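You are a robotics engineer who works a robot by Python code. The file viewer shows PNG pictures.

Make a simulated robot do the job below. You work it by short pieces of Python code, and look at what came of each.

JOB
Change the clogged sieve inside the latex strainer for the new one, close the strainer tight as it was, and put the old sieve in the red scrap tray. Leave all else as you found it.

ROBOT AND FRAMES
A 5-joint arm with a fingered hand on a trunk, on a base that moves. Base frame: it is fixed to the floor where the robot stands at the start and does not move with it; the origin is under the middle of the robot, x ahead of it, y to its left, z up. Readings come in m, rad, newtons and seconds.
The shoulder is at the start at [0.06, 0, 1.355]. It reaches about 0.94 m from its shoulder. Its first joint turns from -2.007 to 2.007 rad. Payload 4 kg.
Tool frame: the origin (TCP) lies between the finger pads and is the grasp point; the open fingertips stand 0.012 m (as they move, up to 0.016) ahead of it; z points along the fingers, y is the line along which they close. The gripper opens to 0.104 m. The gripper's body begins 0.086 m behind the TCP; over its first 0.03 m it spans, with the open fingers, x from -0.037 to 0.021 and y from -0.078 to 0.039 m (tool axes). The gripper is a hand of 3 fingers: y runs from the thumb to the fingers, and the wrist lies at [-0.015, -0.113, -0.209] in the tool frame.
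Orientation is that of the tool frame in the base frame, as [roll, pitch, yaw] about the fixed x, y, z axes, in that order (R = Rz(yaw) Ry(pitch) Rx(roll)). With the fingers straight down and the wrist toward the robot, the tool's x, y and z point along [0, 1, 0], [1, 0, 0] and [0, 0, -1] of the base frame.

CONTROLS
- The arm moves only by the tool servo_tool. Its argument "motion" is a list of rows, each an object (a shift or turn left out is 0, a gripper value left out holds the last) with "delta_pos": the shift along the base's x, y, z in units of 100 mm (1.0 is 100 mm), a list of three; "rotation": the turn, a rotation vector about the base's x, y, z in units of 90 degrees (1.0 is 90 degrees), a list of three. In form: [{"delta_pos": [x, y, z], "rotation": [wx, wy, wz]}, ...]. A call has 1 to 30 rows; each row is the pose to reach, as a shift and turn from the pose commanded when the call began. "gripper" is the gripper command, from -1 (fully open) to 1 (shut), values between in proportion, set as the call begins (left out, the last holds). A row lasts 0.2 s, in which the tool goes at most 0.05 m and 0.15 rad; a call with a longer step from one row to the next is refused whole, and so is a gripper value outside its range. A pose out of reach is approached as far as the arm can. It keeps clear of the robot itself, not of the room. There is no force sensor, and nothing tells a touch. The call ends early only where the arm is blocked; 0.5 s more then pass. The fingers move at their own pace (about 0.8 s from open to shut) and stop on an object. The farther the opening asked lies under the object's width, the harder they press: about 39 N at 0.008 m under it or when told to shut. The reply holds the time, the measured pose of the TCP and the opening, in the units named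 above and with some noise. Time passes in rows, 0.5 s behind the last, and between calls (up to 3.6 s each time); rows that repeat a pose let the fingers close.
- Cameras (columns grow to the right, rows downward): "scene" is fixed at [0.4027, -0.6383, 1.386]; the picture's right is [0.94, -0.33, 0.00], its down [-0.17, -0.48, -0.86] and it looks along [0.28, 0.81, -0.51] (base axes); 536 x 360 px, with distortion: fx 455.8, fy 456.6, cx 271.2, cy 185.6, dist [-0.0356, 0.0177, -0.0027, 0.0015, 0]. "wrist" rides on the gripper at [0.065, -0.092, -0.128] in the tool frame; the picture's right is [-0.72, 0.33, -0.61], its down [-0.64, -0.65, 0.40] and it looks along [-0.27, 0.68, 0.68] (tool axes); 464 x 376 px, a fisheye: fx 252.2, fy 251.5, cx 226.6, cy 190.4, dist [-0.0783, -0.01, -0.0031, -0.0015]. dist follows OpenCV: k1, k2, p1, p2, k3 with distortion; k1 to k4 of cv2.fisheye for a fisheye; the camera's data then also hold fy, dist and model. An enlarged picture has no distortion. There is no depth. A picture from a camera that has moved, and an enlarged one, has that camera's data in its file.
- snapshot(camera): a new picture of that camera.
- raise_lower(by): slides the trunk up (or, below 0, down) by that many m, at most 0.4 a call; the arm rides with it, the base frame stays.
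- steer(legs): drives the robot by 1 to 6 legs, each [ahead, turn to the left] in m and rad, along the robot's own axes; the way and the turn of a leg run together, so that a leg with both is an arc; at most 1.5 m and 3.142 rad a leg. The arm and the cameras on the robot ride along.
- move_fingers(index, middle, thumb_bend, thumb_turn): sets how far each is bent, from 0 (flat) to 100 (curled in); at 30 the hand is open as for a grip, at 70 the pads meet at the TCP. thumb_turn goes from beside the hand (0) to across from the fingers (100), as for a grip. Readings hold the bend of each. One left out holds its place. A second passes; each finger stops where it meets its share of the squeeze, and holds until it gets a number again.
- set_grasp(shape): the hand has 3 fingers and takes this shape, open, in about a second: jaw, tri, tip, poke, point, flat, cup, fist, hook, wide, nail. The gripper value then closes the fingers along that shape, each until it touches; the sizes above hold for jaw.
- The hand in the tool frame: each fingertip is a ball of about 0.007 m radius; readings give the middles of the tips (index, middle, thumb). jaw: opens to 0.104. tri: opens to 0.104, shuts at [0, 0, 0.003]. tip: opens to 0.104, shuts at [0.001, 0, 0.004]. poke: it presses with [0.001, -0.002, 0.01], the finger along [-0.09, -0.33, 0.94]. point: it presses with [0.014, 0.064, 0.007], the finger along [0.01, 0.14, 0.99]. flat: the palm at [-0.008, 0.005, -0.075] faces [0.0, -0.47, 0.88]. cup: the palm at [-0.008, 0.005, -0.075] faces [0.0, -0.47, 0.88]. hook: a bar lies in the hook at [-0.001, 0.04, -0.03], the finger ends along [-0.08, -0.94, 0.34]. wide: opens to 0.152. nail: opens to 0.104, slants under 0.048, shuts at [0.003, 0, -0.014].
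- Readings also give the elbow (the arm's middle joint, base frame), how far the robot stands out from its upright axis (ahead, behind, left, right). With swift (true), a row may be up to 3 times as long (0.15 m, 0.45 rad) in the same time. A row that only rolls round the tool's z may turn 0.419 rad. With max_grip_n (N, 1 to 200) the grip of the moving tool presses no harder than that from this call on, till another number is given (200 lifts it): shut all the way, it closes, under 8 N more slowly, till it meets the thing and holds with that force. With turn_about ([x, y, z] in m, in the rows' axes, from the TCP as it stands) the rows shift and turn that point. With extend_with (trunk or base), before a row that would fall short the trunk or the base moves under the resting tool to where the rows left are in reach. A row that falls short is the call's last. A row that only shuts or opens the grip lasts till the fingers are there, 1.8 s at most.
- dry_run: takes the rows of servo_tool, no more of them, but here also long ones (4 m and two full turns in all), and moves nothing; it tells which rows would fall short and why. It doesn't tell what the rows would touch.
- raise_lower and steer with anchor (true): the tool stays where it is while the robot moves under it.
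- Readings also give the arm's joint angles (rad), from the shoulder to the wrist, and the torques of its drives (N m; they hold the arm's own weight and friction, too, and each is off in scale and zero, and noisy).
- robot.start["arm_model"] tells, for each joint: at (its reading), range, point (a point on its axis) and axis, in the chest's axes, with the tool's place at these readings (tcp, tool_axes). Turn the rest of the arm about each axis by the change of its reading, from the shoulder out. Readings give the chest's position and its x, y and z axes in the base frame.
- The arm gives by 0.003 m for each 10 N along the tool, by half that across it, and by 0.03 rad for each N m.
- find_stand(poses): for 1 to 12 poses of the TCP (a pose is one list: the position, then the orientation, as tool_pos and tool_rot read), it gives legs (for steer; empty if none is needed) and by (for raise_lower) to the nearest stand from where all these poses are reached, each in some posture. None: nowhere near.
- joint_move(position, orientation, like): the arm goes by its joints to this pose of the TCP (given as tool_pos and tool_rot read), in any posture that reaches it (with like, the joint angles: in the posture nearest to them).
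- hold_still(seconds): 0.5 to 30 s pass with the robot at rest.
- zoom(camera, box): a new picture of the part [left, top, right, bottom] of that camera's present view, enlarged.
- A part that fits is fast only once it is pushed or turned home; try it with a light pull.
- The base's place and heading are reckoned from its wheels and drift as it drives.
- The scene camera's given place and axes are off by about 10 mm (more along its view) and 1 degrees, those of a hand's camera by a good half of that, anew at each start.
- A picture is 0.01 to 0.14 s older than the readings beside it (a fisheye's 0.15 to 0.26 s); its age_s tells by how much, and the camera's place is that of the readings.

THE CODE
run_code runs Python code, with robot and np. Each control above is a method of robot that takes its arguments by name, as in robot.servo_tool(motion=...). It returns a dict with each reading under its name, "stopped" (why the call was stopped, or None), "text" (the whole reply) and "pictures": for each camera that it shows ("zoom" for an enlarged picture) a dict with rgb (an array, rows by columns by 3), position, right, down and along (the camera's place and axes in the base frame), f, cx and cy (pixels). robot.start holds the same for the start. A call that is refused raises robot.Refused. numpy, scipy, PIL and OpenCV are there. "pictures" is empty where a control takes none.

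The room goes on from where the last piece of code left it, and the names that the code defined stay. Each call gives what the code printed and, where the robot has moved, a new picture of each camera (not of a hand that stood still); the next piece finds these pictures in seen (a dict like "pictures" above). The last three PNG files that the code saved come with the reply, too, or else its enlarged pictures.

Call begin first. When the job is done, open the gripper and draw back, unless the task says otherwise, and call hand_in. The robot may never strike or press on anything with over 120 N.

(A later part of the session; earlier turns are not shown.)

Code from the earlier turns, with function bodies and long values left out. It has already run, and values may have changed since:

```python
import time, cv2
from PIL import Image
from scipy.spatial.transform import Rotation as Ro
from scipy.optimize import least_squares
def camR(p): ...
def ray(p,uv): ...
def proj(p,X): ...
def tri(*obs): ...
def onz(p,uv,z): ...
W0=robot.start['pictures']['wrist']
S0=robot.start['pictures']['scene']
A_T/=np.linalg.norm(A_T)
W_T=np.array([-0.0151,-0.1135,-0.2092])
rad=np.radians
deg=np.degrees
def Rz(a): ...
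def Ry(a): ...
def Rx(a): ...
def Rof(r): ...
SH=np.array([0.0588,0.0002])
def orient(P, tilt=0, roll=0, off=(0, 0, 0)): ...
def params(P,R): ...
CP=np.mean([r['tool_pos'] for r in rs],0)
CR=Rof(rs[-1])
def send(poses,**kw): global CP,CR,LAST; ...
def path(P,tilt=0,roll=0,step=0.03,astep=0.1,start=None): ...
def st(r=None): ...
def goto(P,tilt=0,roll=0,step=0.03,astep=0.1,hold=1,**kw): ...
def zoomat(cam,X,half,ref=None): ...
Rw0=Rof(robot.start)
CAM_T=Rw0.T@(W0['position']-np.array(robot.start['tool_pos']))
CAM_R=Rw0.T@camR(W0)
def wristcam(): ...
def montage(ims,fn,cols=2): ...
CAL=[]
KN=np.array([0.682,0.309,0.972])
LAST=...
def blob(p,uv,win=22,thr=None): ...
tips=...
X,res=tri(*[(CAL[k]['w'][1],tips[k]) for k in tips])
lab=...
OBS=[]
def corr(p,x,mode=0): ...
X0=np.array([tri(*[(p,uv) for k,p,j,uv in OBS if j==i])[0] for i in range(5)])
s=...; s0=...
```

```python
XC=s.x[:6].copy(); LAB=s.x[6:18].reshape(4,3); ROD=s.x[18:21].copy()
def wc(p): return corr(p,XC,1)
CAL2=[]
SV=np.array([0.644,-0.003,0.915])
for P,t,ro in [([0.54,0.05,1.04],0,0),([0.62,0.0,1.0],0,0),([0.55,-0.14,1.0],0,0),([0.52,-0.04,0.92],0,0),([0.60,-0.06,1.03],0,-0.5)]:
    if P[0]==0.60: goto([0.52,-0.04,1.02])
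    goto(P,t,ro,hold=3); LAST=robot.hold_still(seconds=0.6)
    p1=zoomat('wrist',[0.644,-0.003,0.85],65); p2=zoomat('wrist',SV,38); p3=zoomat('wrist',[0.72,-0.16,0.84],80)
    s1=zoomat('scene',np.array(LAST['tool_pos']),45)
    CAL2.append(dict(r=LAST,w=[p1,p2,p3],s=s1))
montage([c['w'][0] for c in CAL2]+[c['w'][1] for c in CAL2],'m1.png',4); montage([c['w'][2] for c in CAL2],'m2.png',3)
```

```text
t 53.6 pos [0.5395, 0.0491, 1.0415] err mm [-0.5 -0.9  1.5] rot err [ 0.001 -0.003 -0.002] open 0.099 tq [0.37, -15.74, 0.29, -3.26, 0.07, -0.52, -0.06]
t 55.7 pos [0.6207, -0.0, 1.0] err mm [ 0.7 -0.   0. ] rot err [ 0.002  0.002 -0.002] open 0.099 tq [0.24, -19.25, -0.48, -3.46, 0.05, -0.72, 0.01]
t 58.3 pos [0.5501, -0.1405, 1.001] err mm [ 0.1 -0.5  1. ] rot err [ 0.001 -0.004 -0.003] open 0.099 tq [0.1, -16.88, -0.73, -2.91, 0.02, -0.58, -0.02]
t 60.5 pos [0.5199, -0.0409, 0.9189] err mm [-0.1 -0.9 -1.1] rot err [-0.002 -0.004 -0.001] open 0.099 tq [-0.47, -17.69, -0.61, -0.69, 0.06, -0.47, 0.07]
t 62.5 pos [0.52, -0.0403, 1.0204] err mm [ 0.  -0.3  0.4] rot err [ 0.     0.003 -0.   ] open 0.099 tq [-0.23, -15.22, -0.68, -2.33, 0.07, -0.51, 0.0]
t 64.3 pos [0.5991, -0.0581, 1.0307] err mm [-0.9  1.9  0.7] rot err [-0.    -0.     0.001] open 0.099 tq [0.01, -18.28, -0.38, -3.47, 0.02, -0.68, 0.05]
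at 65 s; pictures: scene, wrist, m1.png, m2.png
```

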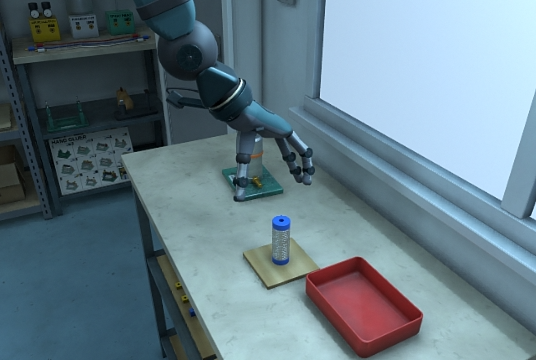

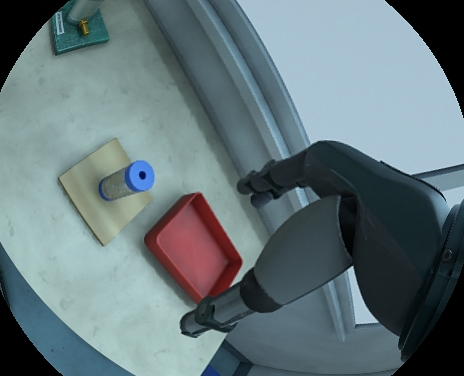

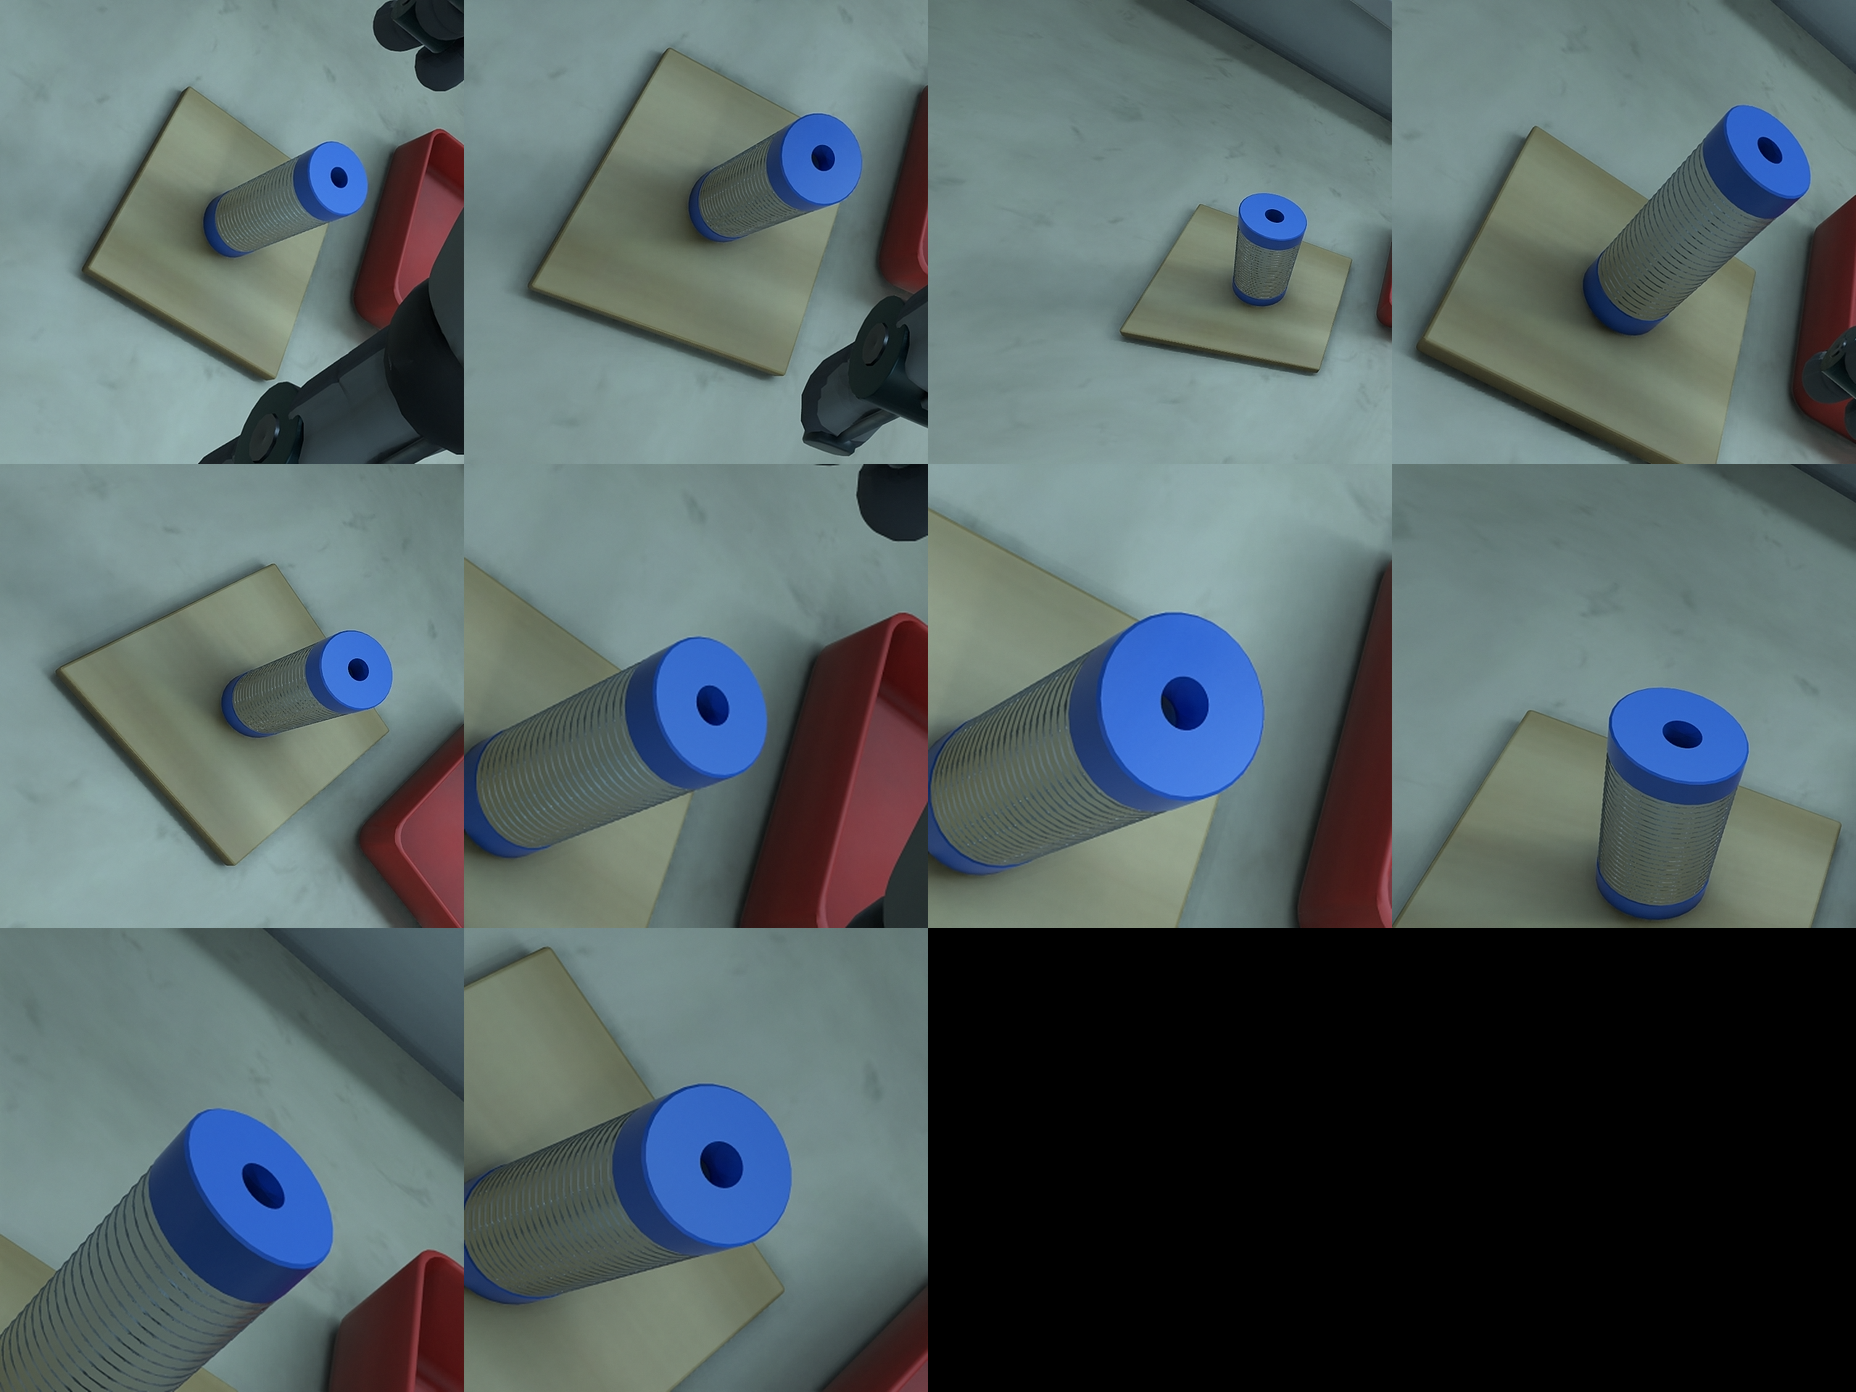

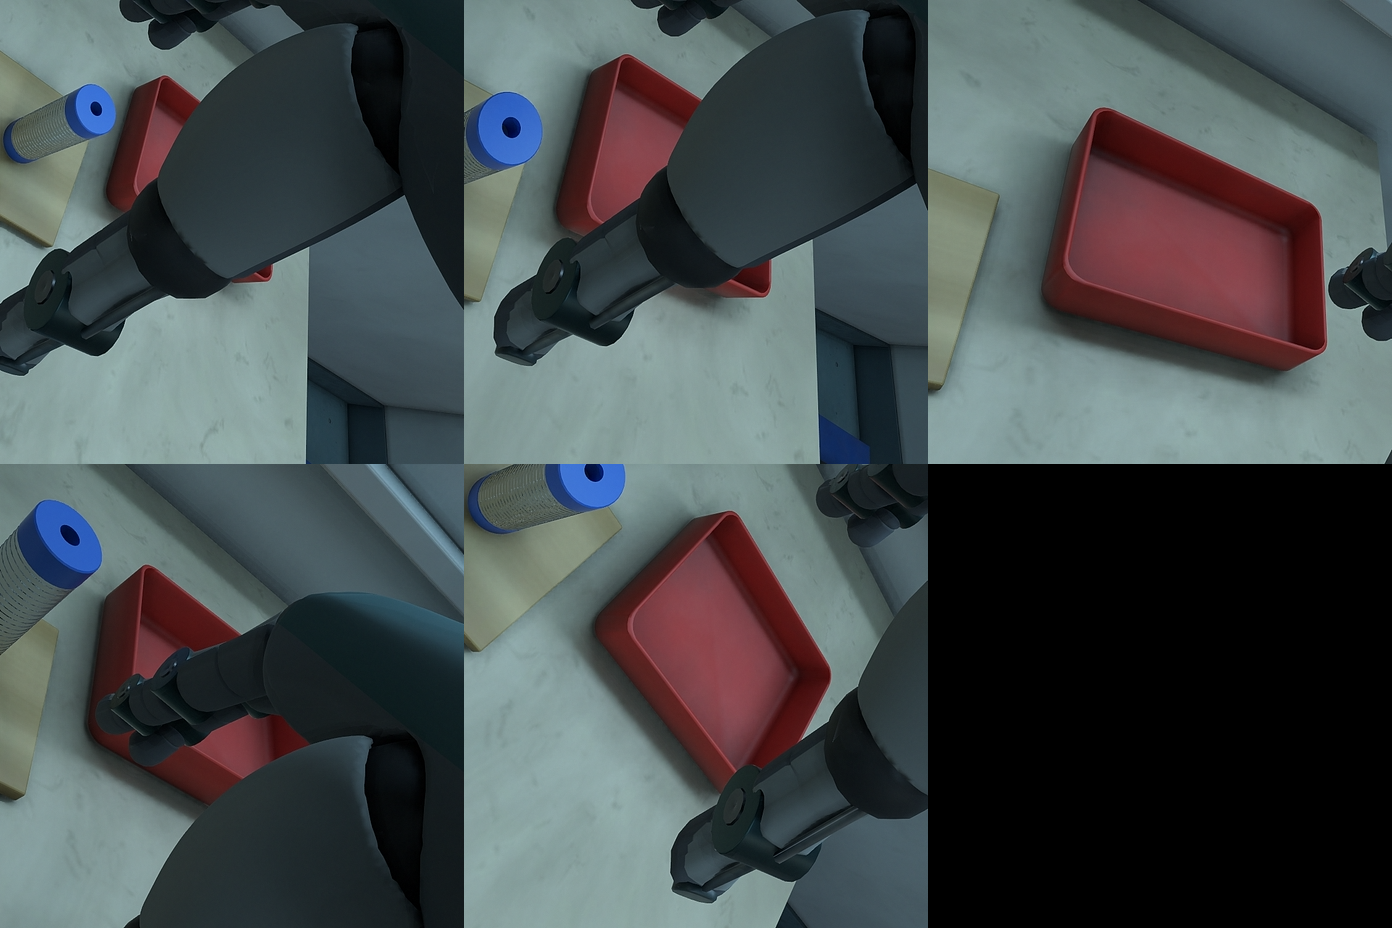

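```python
def darkblob(p,uv,win=40,ch=2):
    g=p['rgb'][...,ch].astype(float);u,v=map(int,uv); s=g[v-win:v+win,u-win:u+win]
    m=(s<0.5*(np.percentile(s,80)+np.median(g[v-3:v+4,u-3:u+4]))+12).astype(np.uint8)
    n,l,stt,cen=cv2.connectedComponentsWithStats(m);k=l[win,win]; return cen[k]+[u-win,v-win],stt[k,4]
holes={0:(712-464,705-464),1:(1184-928,703-464),2:(1682-1392,734-464),3:(263,1186-928),4:(721-464,1164-928)}
for k in holes:
    c_,a_=darkblob(CAL2[k]['w'][1],holes[k]);print(holes[k],c_,a_)
    if np.linalg.norm(c_-holes[k])<2.5: holes[k]=c_
O2=list(OBS)+[(10+k,CAL2[k]['w'][1],5,np.array(holes[k],float)) for k in holes]
bc={6:{0:(188,87),1:(668-464,48),2:(1200-928,205),3:(1535-1392,126),4:(275,563-464)},
    7:{0:(83,269),1:(530-464,286),2:(1121-928,331),3:(1420-1392,340),4:(58,669-464)},
    8:{0:(276,377),1:(786-464,374),2:(1320-928,370),4:(235,864-464)},
    9:{2:(1352-928,260),3:(1755-1392,272),4:(389,730-464)}}
for j in bc:
    for k in bc[j]: O2.append((10+k,CAL2[k]['w'][0],j,np.array(bc[j][k],float)))
NP=10
X0=np.array([tri(*[(wc(p),uv) for k,p,j,uv in O2 if j==i])[0] for i in range(NP)])
def fr(x):
    Xs=x[6:].reshape(-1,3)
    return np.r_[np.concatenate([(proj(corr(p,x,1),Xs[j])[0]-uv)/p['f']*1000*(0.5 if j>5 else 1) for k,p,j,uv in O2]),x[:3]/0.006,x[3:6]/0.012]
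s=least_squares(fr,np.r_[XC,X0.ravel()],x_scale=0.01)
print(s.x[:6],np.sqrt(np.mean(s.fun[:-6]**2)));PT=s.x[6:].reshape(-1,3);print(PT)
XC=s.x[:6].copy();ROD=PT[4].copy();SV=PT[5].copy()
print([onz(wc(CAL2[2]['w'][2]),uv,0.852) for uv in [(1098-928,106),(1322-928,207),(1328-928,352),(1060-928,277)]])
print(tri((wc(CAL2[2]['w'][2]),(1100-928,109)),(wc(CAL2[4]['w'][2]),(731-464,512-464)),(wc(CAL2[3]['w'][2]),(147,566-464))))
LAST=goto([0.50,0.05,1.08])
sa=zoomat('scene',LAB.mean(0),30);sb=zoomat('scene',[0.68,0.31,0.955],30);sc_=zoomat('scene',[0.64,0,0.9],30);sd=zoomat('scene',[0.64,0,0.82],32)
montage([sa,sb,sc_,sd],'m1.png',2)
```

```text
(248, 241) [248.1435 241.0902] 1031
(256, 239) [256.1303 238.8975] 2049
(290, 270) [289.9038 270.0673] 832
(263, 258) [262.7755 257.561 ] 1296
(257, 236) [256.9804 236.2196] 1580
[-0.0058 -0.0016  0.0036  0.0036 -0.0069 -0.0132] 1.2229446005470963
[[ 0.6229  0.3462  0.8303]
 [ 0.6369  0.3471  0.8305]
 [ 0.6414  0.2771  0.8306]
 [ 0.628   0.276   0.8292]
 [ 0.6732  0.3141  0.9789]
 [ 0.6391  0.0007  0.9157]
 [ 0.6859  0.0628  0.8224]
 [ 0.5776  0.0467  0.8198]
 [ 0.5945 -0.0623  0.8222]
 [ 0.7023 -0.0458  0.8222]]
[array([ 0.771 , -0.0696,  0.852 ]), array([ 0.8019, -0.2385,  0.852 ]), array([ 0.6844, -0.2561,  0.852 ]), array([ 0.653 , -0.0865,  0.852 ])]
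(array([ 0.7641, -0.0701,  0.8567]), [0.0009, 0.0016, 0.0008])
t 66.7 pos [0.4993, 0.05, 1.0824] err mm [-0.7  0.   2.4] rot err [-0.001  0.002  0.003] open 0.099 tq [-0.38, -12.92, -0.32, -2.96, 0.07, -0.52, 0.0]
at 67 s; pictures: scene, wrist, m1.png
```

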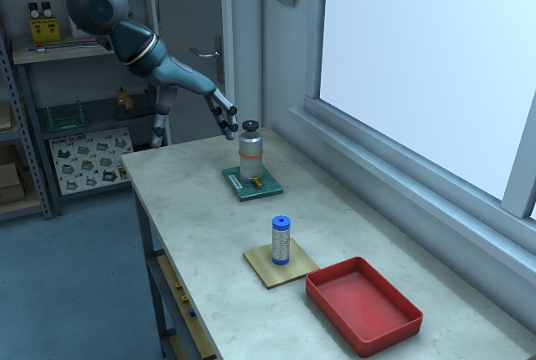

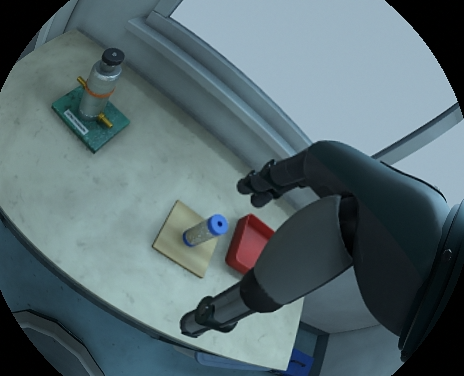

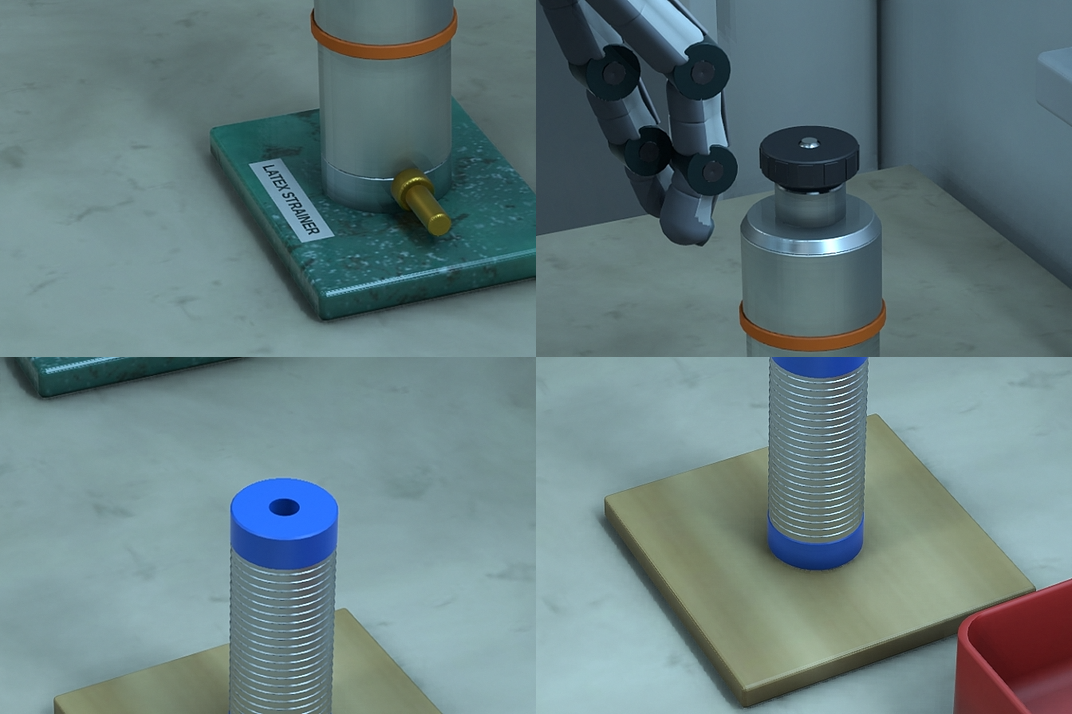

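```python
SO=[(sa,0,(248,164)),(sa,1,(280,158)),(sa,2,(334,236)),(sa,3,(302,242)),(sb,4,(809-536,141.5)),(sc_,5,(284,507-357)),(sd,6,(876-536,414-357)),(sd,7,(604-536,497-357)),(sd,8,(746-536,690-357))]
def fr(x): return np.r_[np.concatenate([(proj(corr(p,x,0),PT[j])[0]-np.array(uv))/(2.5 if j>5 else 1.5) for p,j,uv in SO]),x[:3]/0.01,x[3:6]/0.017]
s=least_squares(fr,np.zeros(6),x_scale=0.01);XS=s.x.copy();print(XS,s.fun.round(1))
def cc(p): return wc(p) if p['cam']=='wrist' else corr(p,XS,0)
def circ(C,r,n=72,R=None):
    t=np.linspace(0,2*np.pi,n+1);q=np.c_[r*np.cos(t),r*np.sin(t),0*t]
    return np.array(C)+(q if R is None else q@R.T)
def overlay(p,circs,scale=2,pts=(),gam=0.7):
    im=(255*(p['rgb']/255.)**gam).astype(np.uint8)
    im=cv2.resize(im,None,fx=scale,fy=scale,interpolation=cv2.INTER_CUBIC);q=cc(p)
    for c in circs:
        uv=(proj(q,circ(c[0],c[1],R=c[2] if len(c)>2 else None))+0.5)*scale-0.5
        for u,v in uv: cv2.circle(im,(int(u*16),int(v*16)),12,(255,255,0),-1,cv2.LINE_AA,4)
    for X in pts:
        u,v=(proj(q,X)[0]+0.5)*scale-0.5; cv2.drawMarker(im,(int(round(u)),int(round(v))),(255,0,0),cv2.MARKER_CROSS,12,1)
    return im
def rz(p,uvside,uvfront,C):
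    # radius from a silhouette pixel, height from a pixel on the near rim
    q=cc(p);o,d=ray(q,uvside);n=np.array([-d[1],d[0]])/np.hypot(d[0],d[1]);r=abs(n@(C[:2]-o[:2]))
    return r,zfront(p,uvfront,C,r)
def zfront(p,uv,C,r):
    o,d=ray(cc(p),uv);w=o[:2]-C[:2];a_=d[:2]@d[:2];b_=2*w@d[:2];c_=w@w-r*r
    t=(-b_-np.sqrt(b_*b_-4*a_*c_))/(2*a_);return o[2]+t*d[2]
for nm,l,r_,fronts in [('knob',(759.5,150),(859.5,150),[(809,168),(809,188)]),('neck',(775,200),(846,200),[(810,197),(810,226)]),('cover',(741,235),(882,235),[(812,255),(812,336)]),('gasket',(739,317),(886,317),[(812,338),(812,349)])]:
    ra=[rz(sb,(u-536,v),(fronts[0][0]-536,fronts[0][1]),ROD)[0] for u,v in (l,r_)]
    print(nm,np.round(ra,4),[round(zfront(sb,(u-536,v),ROD,np.mean(ra)),4) for u,v in fronts])
print('sieve',[rz(sc_,(u,150),(284,200),SV)[0] for u in (230.5,338.5)],zfront(sc_,(284,569-357),SV,0.016),zfront(sd,(816-536,570-357),SV,0.016))
cs=[(np.r_[ROD[:2],z],r) for z,r in [(0.976,0.0195),(0.966,0.0195),(0.945,0.014),(0.94,0.0275),(0.905,0.029),(0.83,0.0268),(ROD[2],0.003)]]
montage([overlay(CAL[3]['w'][1],cs),overlay(CAL[3]['w'][0],cs),overlay(sb,cs),overlay(CAL2[1]['w'][1],[(SV,0.016),(SV,0.0047)])],'m1.png',2)
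```

```text
[-0.0048  0.0053 -0.0054  0.012  -0.0021 -0.0174] [ 0.1 -0.4 -0.3 -0.5 -0.  -1.   0.5  1.1  0.1  0.2 -0.4 -0.6 -0.6  0.4  0.4  1.9  0.3 -0.4 -0.5  0.5 -0.5  0.7 -0.1 -1. ]
knob [0.0195 0.0197] [np.float64(0.9761), np.float64(0.9678)]
neck [0.0138 0.0144] [np.float64(0.9616), np.float64(0.9493)]
cover [0.0275 0.0287] [np.float64(0.9433), np.float64(0.9082)]
gasket [0.0291 0.0305] [np.float64(0.9081), np.float64(0.9033)]
sieve [np.float64(0.016234626324884944), np.float64(0.01678877129660141)] 0.9036147408238597 0.8232242301498288
at 67 s; pictures: none, as the robot has not moved
```

View /workdir/runs/start0/m1.png

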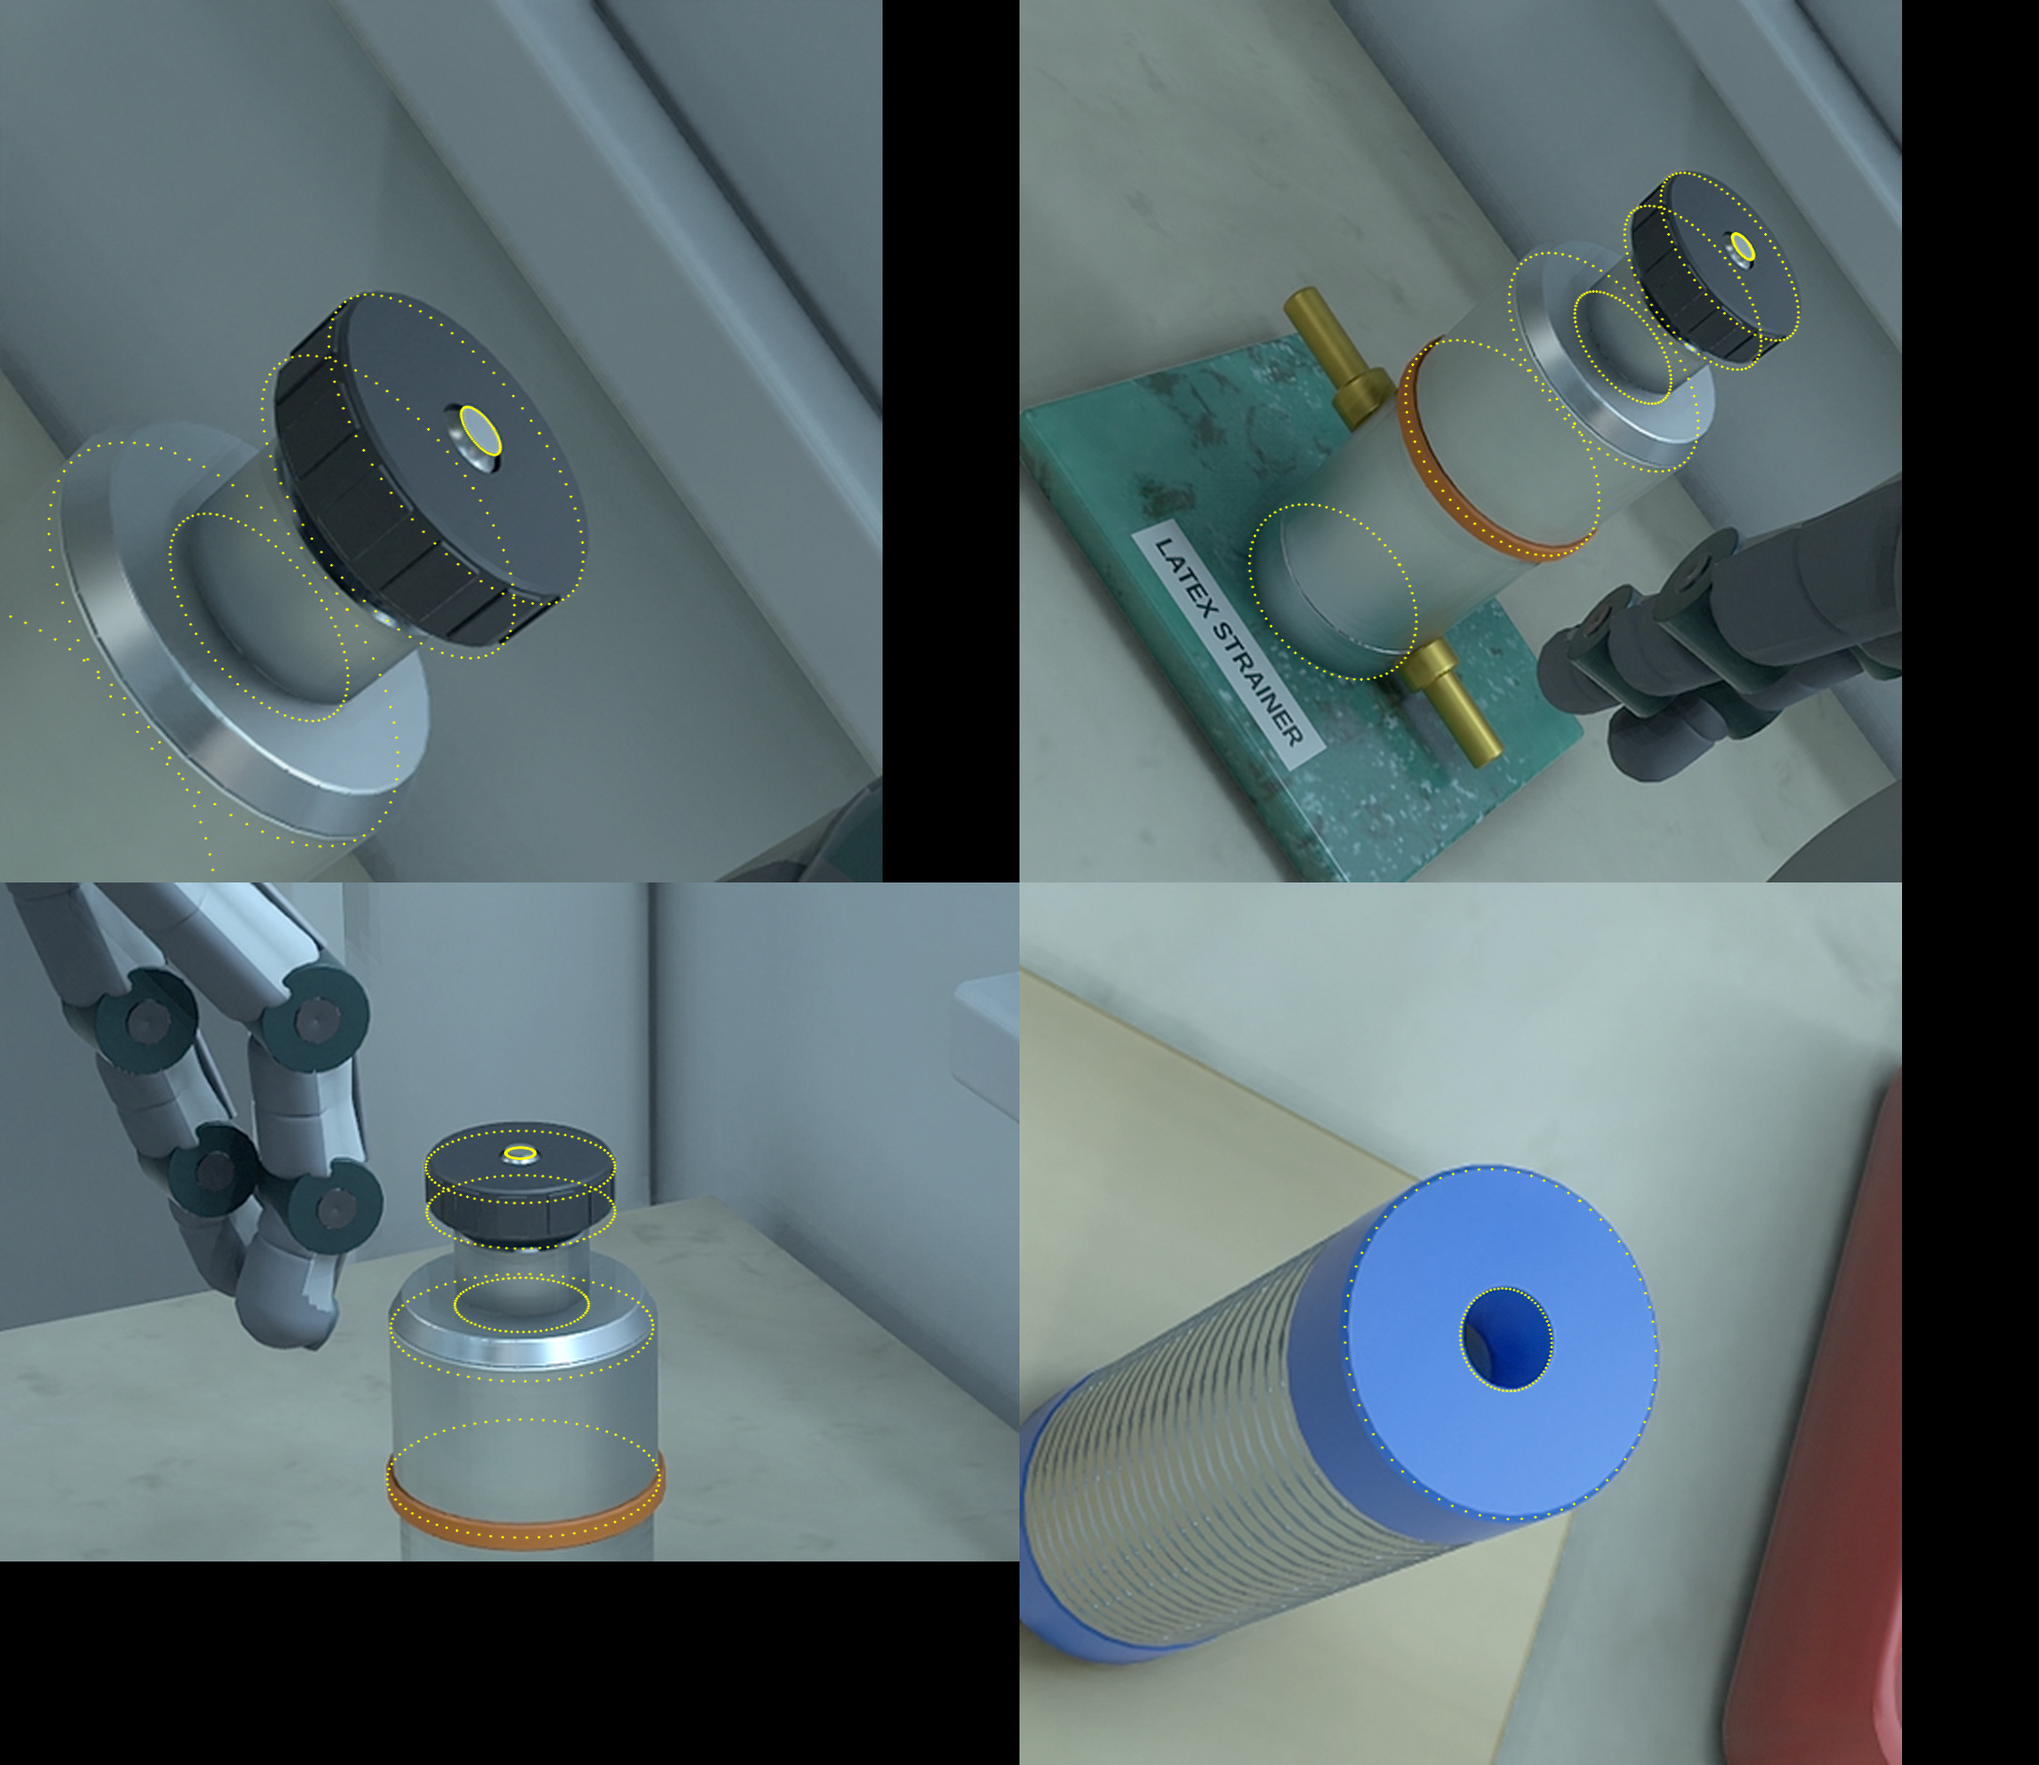

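```python
def unwrap(p,C,r,z0,z1,n=720,m=24):
    t=np.linspace(0,2*np.pi,n,endpoint=False);zs=np.linspace(z1,z0,m)
    X=np.array([[C[0]+r*np.cos(a),C[1]+r*np.sin(a),z] for z in zs for a in t]);uv=proj(cc(p),X).reshape(m,n,2).astype(np.float32)
    return cv2.remap(p['rgb'],uv[...,0],uv[...,1],cv2.INTER_CUBIC)
U=[unwrap(CAL[k]['w'][1],ROD,0.0195,0.965,0.980,n=1440,m=60) for k in (0,1,3,6,7)]+[unwrap(sb,ROD,0.0195,0.965,0.980,n=1440,m=60)]
U=[np.clip(u.astype(float)*3,0,255).astype(np.uint8) for u in U]
for u in U: u[:6,::40]=(255,0,0); u[:12,::120]=(255,255,0)
montage(U,'m2.png',1)
goto([0.50,0.05,1.0])
ims=[]
for sh in ('tip','tri','jaw'):
    r=robot.set_grasp(shape=sh);print(sh,r['opening'],r['fingertips'])
    for g in (-0.2,0.25):
        r=send([(CP,CR)]*5,gripper=g);print(sh,g,r['opening'],r['bend'],r['fingertips'])
    ims+= [zoomat('scene',CP+[0,0,0.03],40),zoomat('wrist',CP,80)]
montage(ims,'m1.png',2)
```

```text
t 67.8 pos [0.4982, 0.0505, 1.0006] err mm [-1.8  0.5  0.6] rot err [-0.001  0.002  0.003] open 0.099 tq [-0.1, -15.8, 0.0, -1.79, 0.04, -0.69, 0.03]
tip 0.0957 [[0.0011, 0.0569, 0.0025], [-0.0092, -0.0029, -0.0465], [0.0011, -0.0598, 0.0023]]
tip -0.2 0.0613 [46.0, 93.0, 48.0, 100.0] [[-0.0003, 0.038, 0.0036], [-0.0089, -0.0038, -0.0464], [-0.0002, -0.0389, 0.0031]]
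tip 0.25 0.0382 [54.0, 93.0, 57.0, 100.0] [[-0.0004, 0.0277, 0.0034], [-0.0089, -0.0038, -0.0464], [-0.0011, -0.0275, 0.0026]]
tri 0.0966 [[0.0084, 0.0594, 0.002], [-0.0095, 0.0546, 0.0038], [0.0002, -0.0583, 0.0024]]
tri -0.2 0.0625 [46.0, 46.0, 46.0, 99.0] [[0.0085, 0.0377, 0.0036], [-0.009, 0.0388, 0.0035], [0.0004, -0.0393, 0.0029]]
tri 0.25 0.0376 [55.0, 55.0, 55.0, 100.0] [[0.0088, 0.0272, 0.0046], [-0.0092, 0.0279, 0.0039], [-0.0005, -0.0283, 0.003]]
jaw 0.0965 [[0.0056, 0.0545, 0.0038], [-0.0107, 0.058, 0.0042], [-0.0004, -0.0593, 0.002]]
jaw -0.2 0.0614 [46.0, 46.0, 47.0, 100.0] [[0.0068, 0.0374, 0.0045], [-0.0112, 0.0389, 0.0032], [-0.0001, -0.0393, 0.0032]]
jaw 0.25 0.0398 [55.0, 55.0, 54.0, 100.0] [[0.0051, 0.0267, 0.0039], [-0.0111, 0.0273, 0.0036], [-0.0002, -0.0266, 0.0025]]
at 82 s; pictures: scene, wrist, m2.png, m1.png
```

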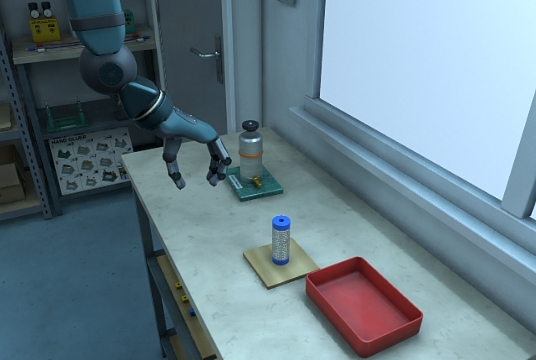

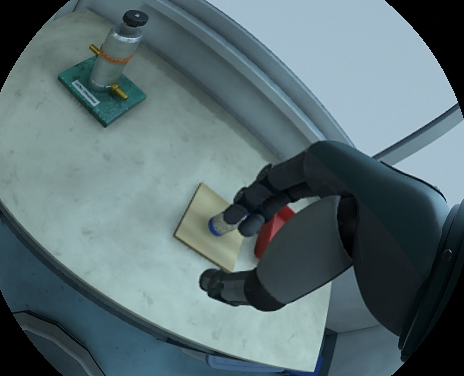

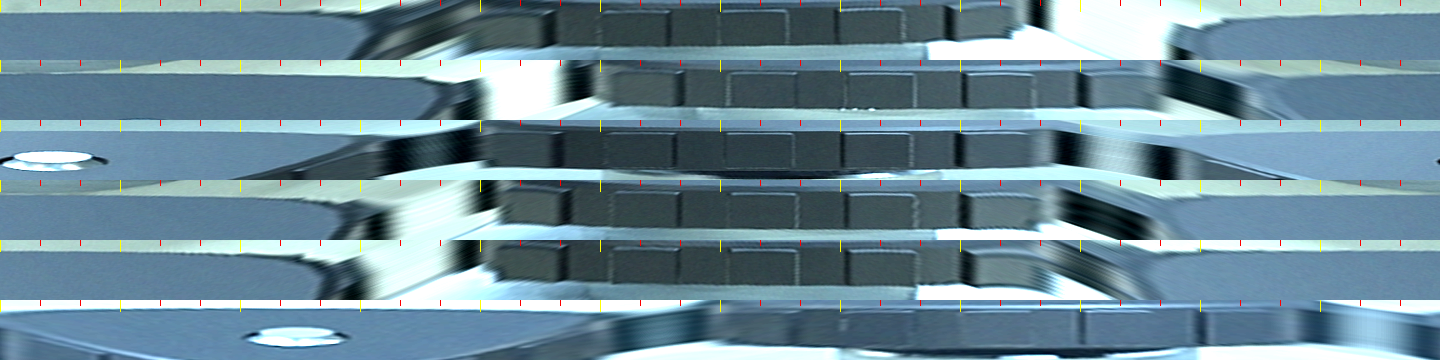

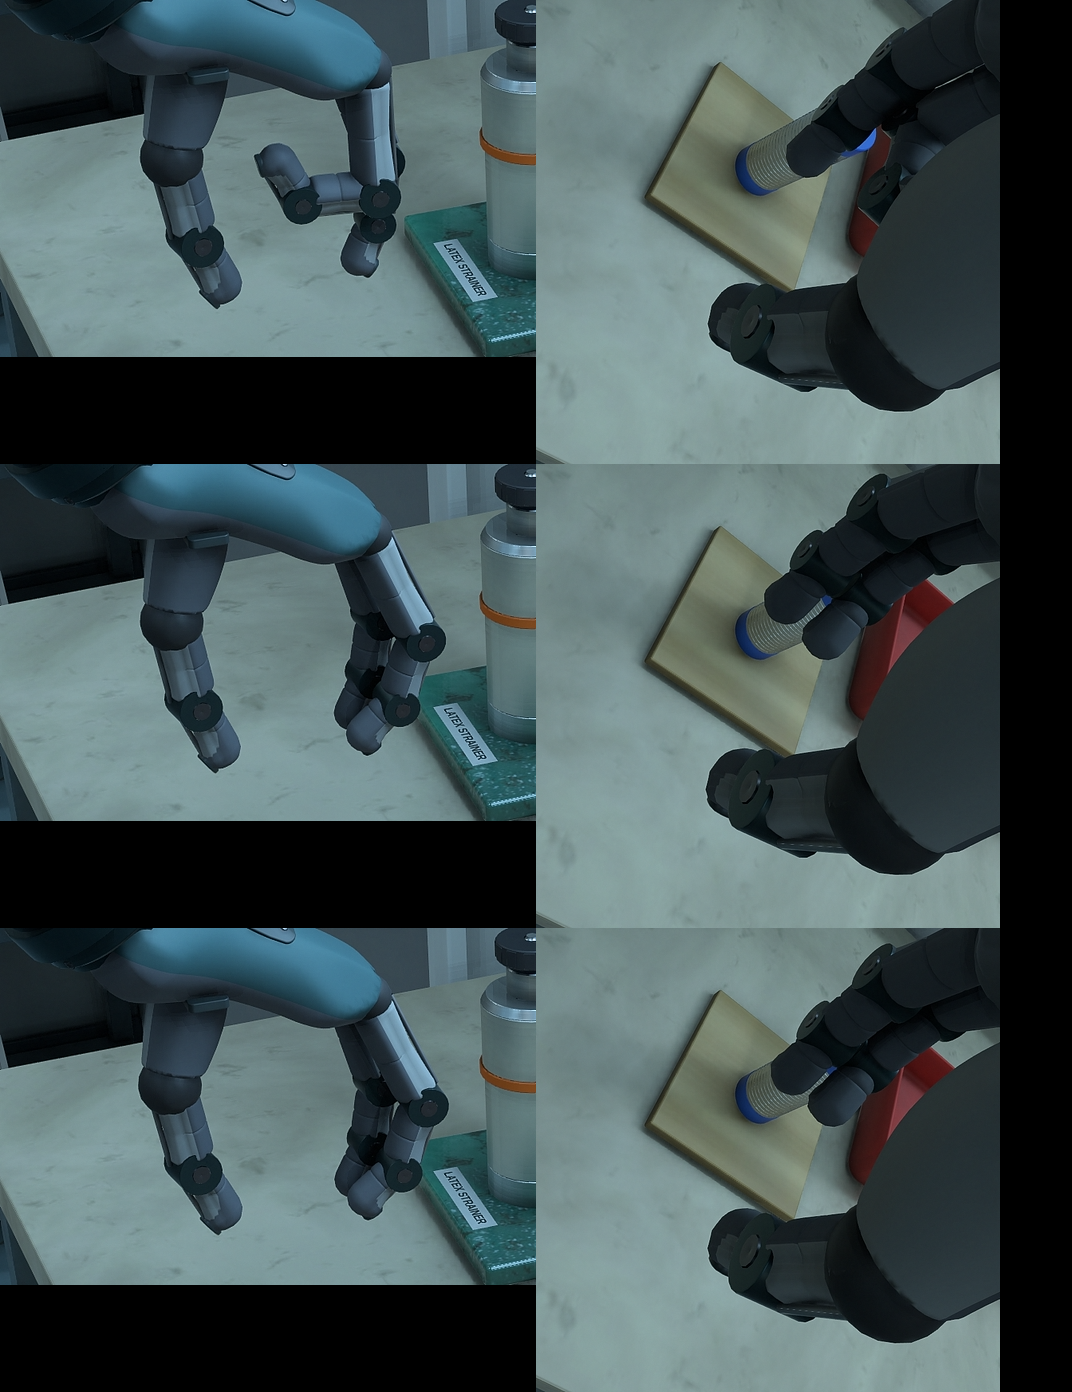

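```python
from scipy.optimize import brentq
OFF=np.array([0,0,0.0033])
def pinch_pose(C,th,off=OFF):
    C=np.array(C,float); Rn=orient(C,0,0,off)
    def g(ph):
        R=Rz(th)@Rn@Ry(ph);P=C-R@off;W=P+R@W_T;a=R@A_T;d=W[:2]-SH
        return d[0]*a[1]-d[1]*a[0]
    ph=brentq(g,-1.0,1.0);R=Rz(th)@Rn@Ry(ph);return C-R@off,R,ph
for th in (-30,-15,0,15,30):
    P,R,ph=pinch_pose(np.r_[ROD[:2],0.9723],rad(th));print(th,P,deg(ph),deg(params(P,R)))
def gval(w): return 1-2*w/0.104
def meas(r=None,off=OFF):
    r=r or LAST;return np.array(r['tool_pos'])+Rof(r)@off
KZ=0.9723
robot.set_grasp(shape='tip')
goto([0.55,0.15,1.05],gripper=gval(0.066))
P,R,ph=pinch_pose(np.r_[ROD[:2],KZ+0.06],0); goto(P)
P,R,ph=pinch_pose(np.r_[ROD[:2],KZ+0.02],0); goto(P,step=0.015)
P,R,ph=pinch_pose(np.r_[ROD[:2],KZ],0); goto(P,step=0.007,hold=2)
def tipsW(r=None):
    r=r or LAST;return np.array(r['tool_pos'])+np.array(r['fingertips'])@Rof(r).T
print(tipsW()-np.r_[ROD[:2],KZ])
def look(X,circs=(),fn='m1.png',hs=30,hw=45,pts=(),gam=0.7):
    a=zoomat('scene',X,hs);b=zoomat('wrist',X,hw)
    montage([overlay(a,circs,pts=pts,gam=gam),overlay(b,circs,pts=pts,gam=gam)],fn,2);return a,b
a,b=look(np.r_[ROD[:2],KZ],[(ROD,0.003)],pts=tipsW(),hw=60)
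```

```text
-30 [0.6731 0.3127 0.9753] 24.046273674998766 [-6.1705 36.5558  0.    ]
-15 [0.6733 0.3134 0.9755] 10.922201462262883 [-1.3563 17.7795 -0.    ]
0 [0.6732 0.3141 0.9756] -7.127156919482722e-16 [ 0. -0.  0.]
15 [0.6728 0.3145 0.9755] -10.831491223576014 [ -1.3343 -17.6377  -0.    ]
30 [0.6721 0.3148 0.9753] -23.561827557779548 [ -5.9418 -35.9302   0.    ]
t 84.5 pos [0.551, 0.1487, 1.0533] err mm [ 1.  -1.3  3.3] rot err [-0.001  0.003 -0.001] open 0.0643 tq [-0.58, -15.94, -0.3, -3.53, -0.01, -0.62, 0.01]
t 86.4 pos [0.6731, 0.3132, 1.0377] err mm [-0.1 -0.9  2.1] rot err [-0.002  0.005 -0.001] open 0.0643 tq [-0.5, -22.82, -0.18, -5.85, 0.05, -0.64, 0.02]
t 87.4 pos [0.6725, 0.3147, 0.9955] err mm [-0.7  0.6 -0.1] rot err [-0.002  0.005 -0.001] open 0.0643 tq [0.26, -22.57, -0.63, -5.58, -0.01, -0.65, -0.04]
t 88.5 pos [0.6736, 0.3137, 0.976] err mm [ 0.4 -0.4  0.4] rot err [-0.002  0.005 -0.001] open 0.0643 tq [0.22, -22.45, -0.05, -5.17, 0.08, -0.68, -0.01]
[[ 0.0361  0.0173 -0.0003]
 [ 0.0005 -0.0104  0.0505]
 [-0.0361 -0.018   0.0008]]
at 89 s; pictures: scene, wrist
```

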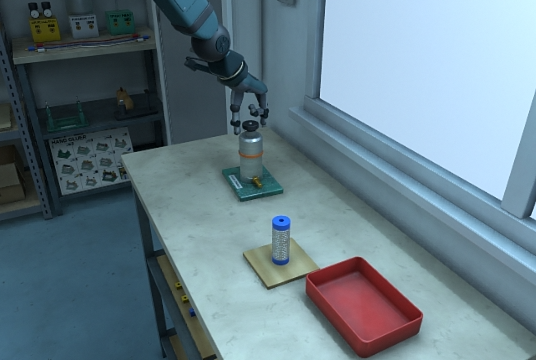

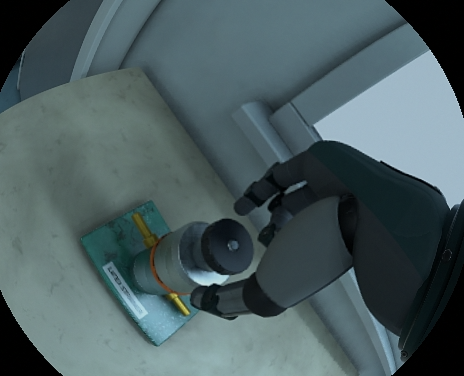

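View /workdir/runs/start0/m1.png

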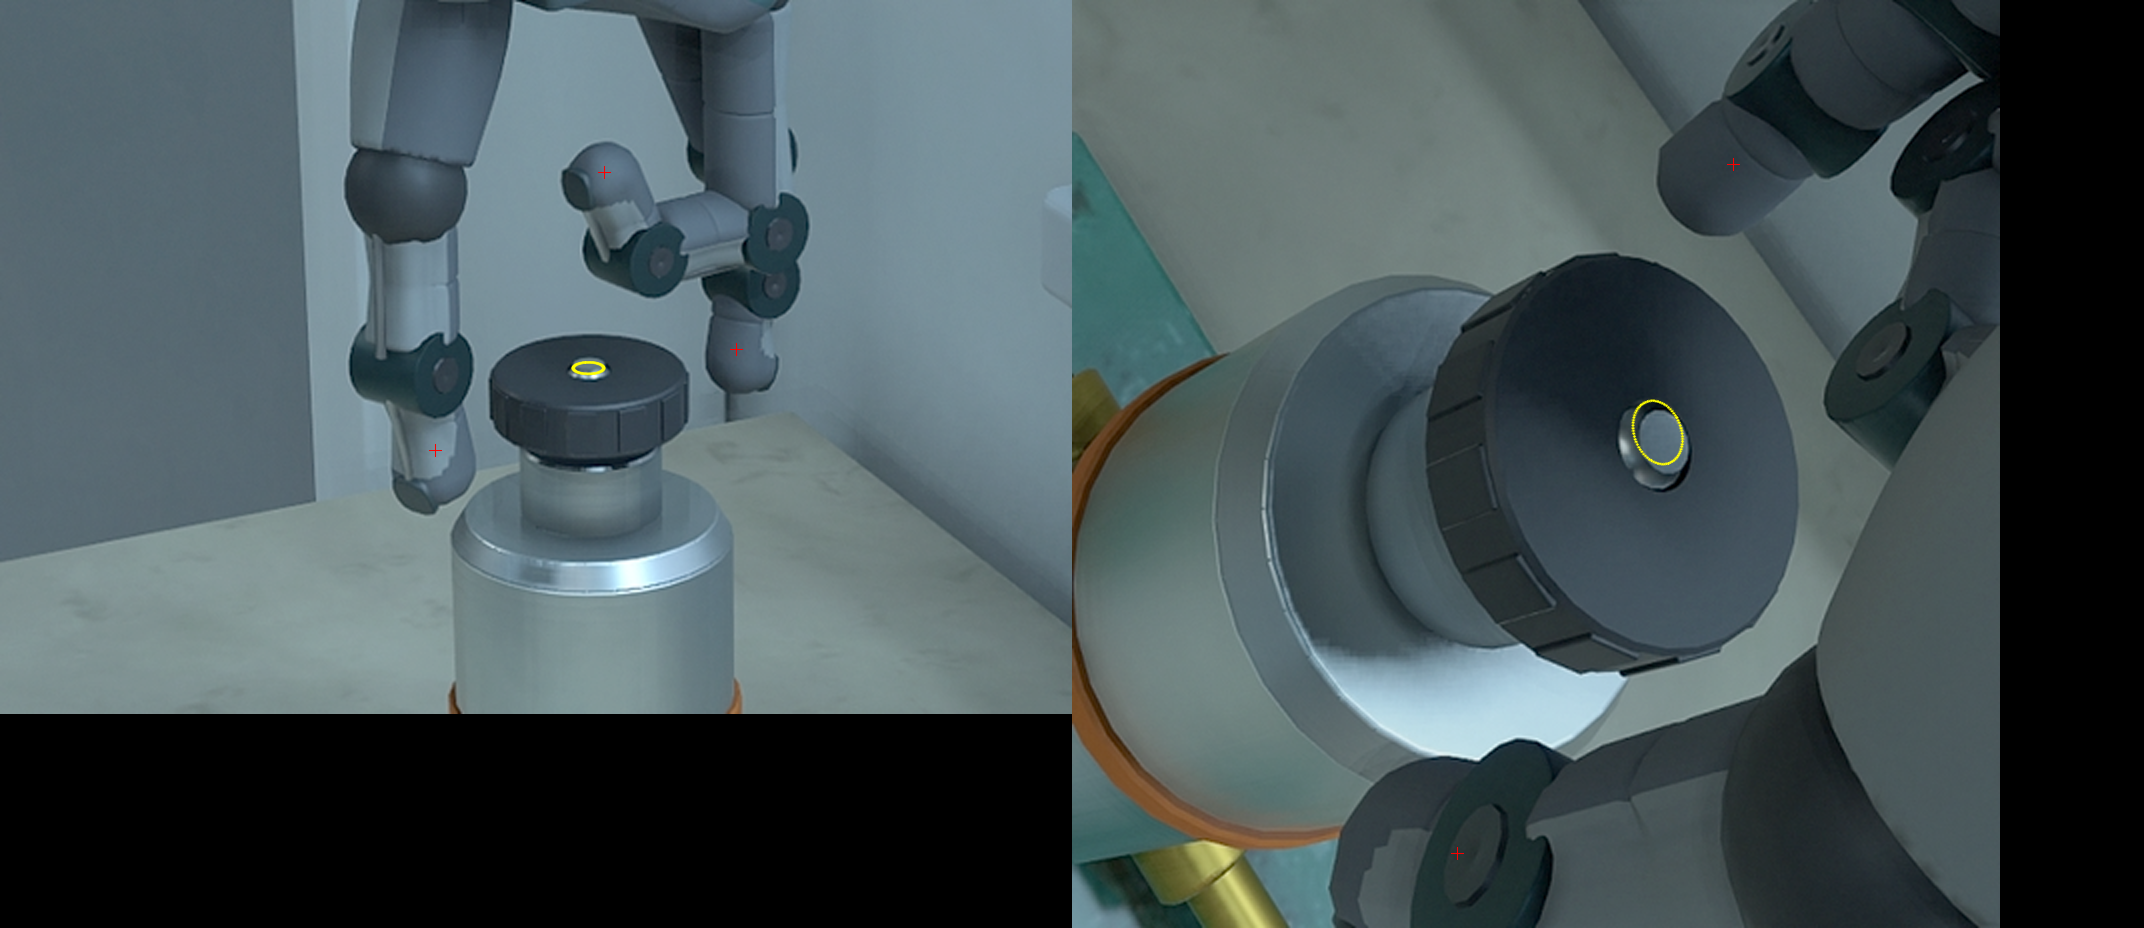

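```python
def look(X,circs=(),fn='m1.png',hs=30,hw=45,pts=(),gam=0.7,sc=1.5):
    a=zoomat('scene',X,hs);b=zoomat('wrist',X,hw)
    montage([np.hstack([np.pad(overlay(a,circs,sc,pts=pts,gam=gam),((0,max(0,int(464*sc)-int(round(a['rgb'].shape[0]*sc))) ),(0,0),(0,0)))[:int(464*sc)],overlay(b,circs,sc,pts=pts,gam=gam)[:int(464*sc)]])],fn,1);return a,b
def look(X,circs=(),fn='m1.png',hs=30,hw=45,pts=(),gam=0.7,sc=1.5):
    a=zoomat('scene',X,hs);b=zoomat('wrist',X,hw)
    montage([overlay(a,circs,sc,pts=pts,gam=gam),overlay(b,circs,sc,pts=pts,gam=gam)],fn,2);return a,b
def grip(g,n=None,rows=3):
    kw={} if n is None else dict(max_grip_n=n)
    r=send([(CP,CR)]*rows,gripper=g,**kw);return r
def tq(n=5):
    global LAST
    T=[]
    for i in range(n): LAST=robot.hold_still(seconds=0.5);T.append(LAST['joint torques'])
    return np.mean(T,0)[[0,1,3,5,6]]
print(tq())
r=grip(1,12);st();print(r['fingertips'],r['bend']);print(tipsW()-np.r_[ROD[:2],KZ]);print(tq())
print(r['text'])
a,b=look(np.r_[ROD[:2],KZ],[(ROD,0.003)],pts=tipsW(),hw=60)
```

```text
[ -0.152 -22.582  -5.584  -0.568   0.002]
t 93.5 pos [0.674, 0.3149, 0.9756] err mm [0.8 0.8 0. ] rot err [-0.001  0.004 -0.001] open 0.031 tq [-0.28, -22.31, -0.01, -4.76, 0.04, -0.24, -0.06]
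[[0.0, 0.0221, 0.0046], [-0.0086, -0.0041, -0.0537], [-0.0001, -0.0239, 0.0025]] [58.0, 98.0, 57.0, 100.0]
[[ 0.0207  0.0104 -0.0014]
 [ 0.001  -0.0087  0.057 ]
 [-0.0207 -0.0096  0.0009]]
[  0.032 -22.128  -4.836  -0.188   0.004]
time: 93.5
tool_pos: [0.674, 0.3149, 0.9756]
tool_rot: [-3.138, -0.001, 2.02]
opening: 0.031
shape: tip
bend: [58.0, 98.0, 57.0, 100.0]
fingertips: [[0.0, 0.0221, 0.0046], [-0.0086, -0.0041, -0.0537], [-0.0001, -0.0239, 0.0025]]
joint angles: [-0.45, 1.201, 0.0, 1.281, 0.0, 0.017, 0.0]
joint torques: [-0.28, -22.31, -0.01, -4.76, 0.04, -0.24, -0.06]
elbow: [0.3561, 0.1447, 1.4434]
joints allow a turn about the tool's z of: [0.0, 0.0]
trunk travel left (down, up): [-0.868, 0.122]
robot x, y, heading: [0.0024, 0.0031, -0.001]
stands out: [0.722, 0.286, 0.352, 0.326]
chest position: [-0.0008, 0.0006, 1.3537]
chest axes: [[1.0, 0.0, -0.0003], [0.0, 1.0, -0.0003], [0.0003, 0.0003, 1.0]]
at 96 s; pictures: scene, wrist, m1.png
```

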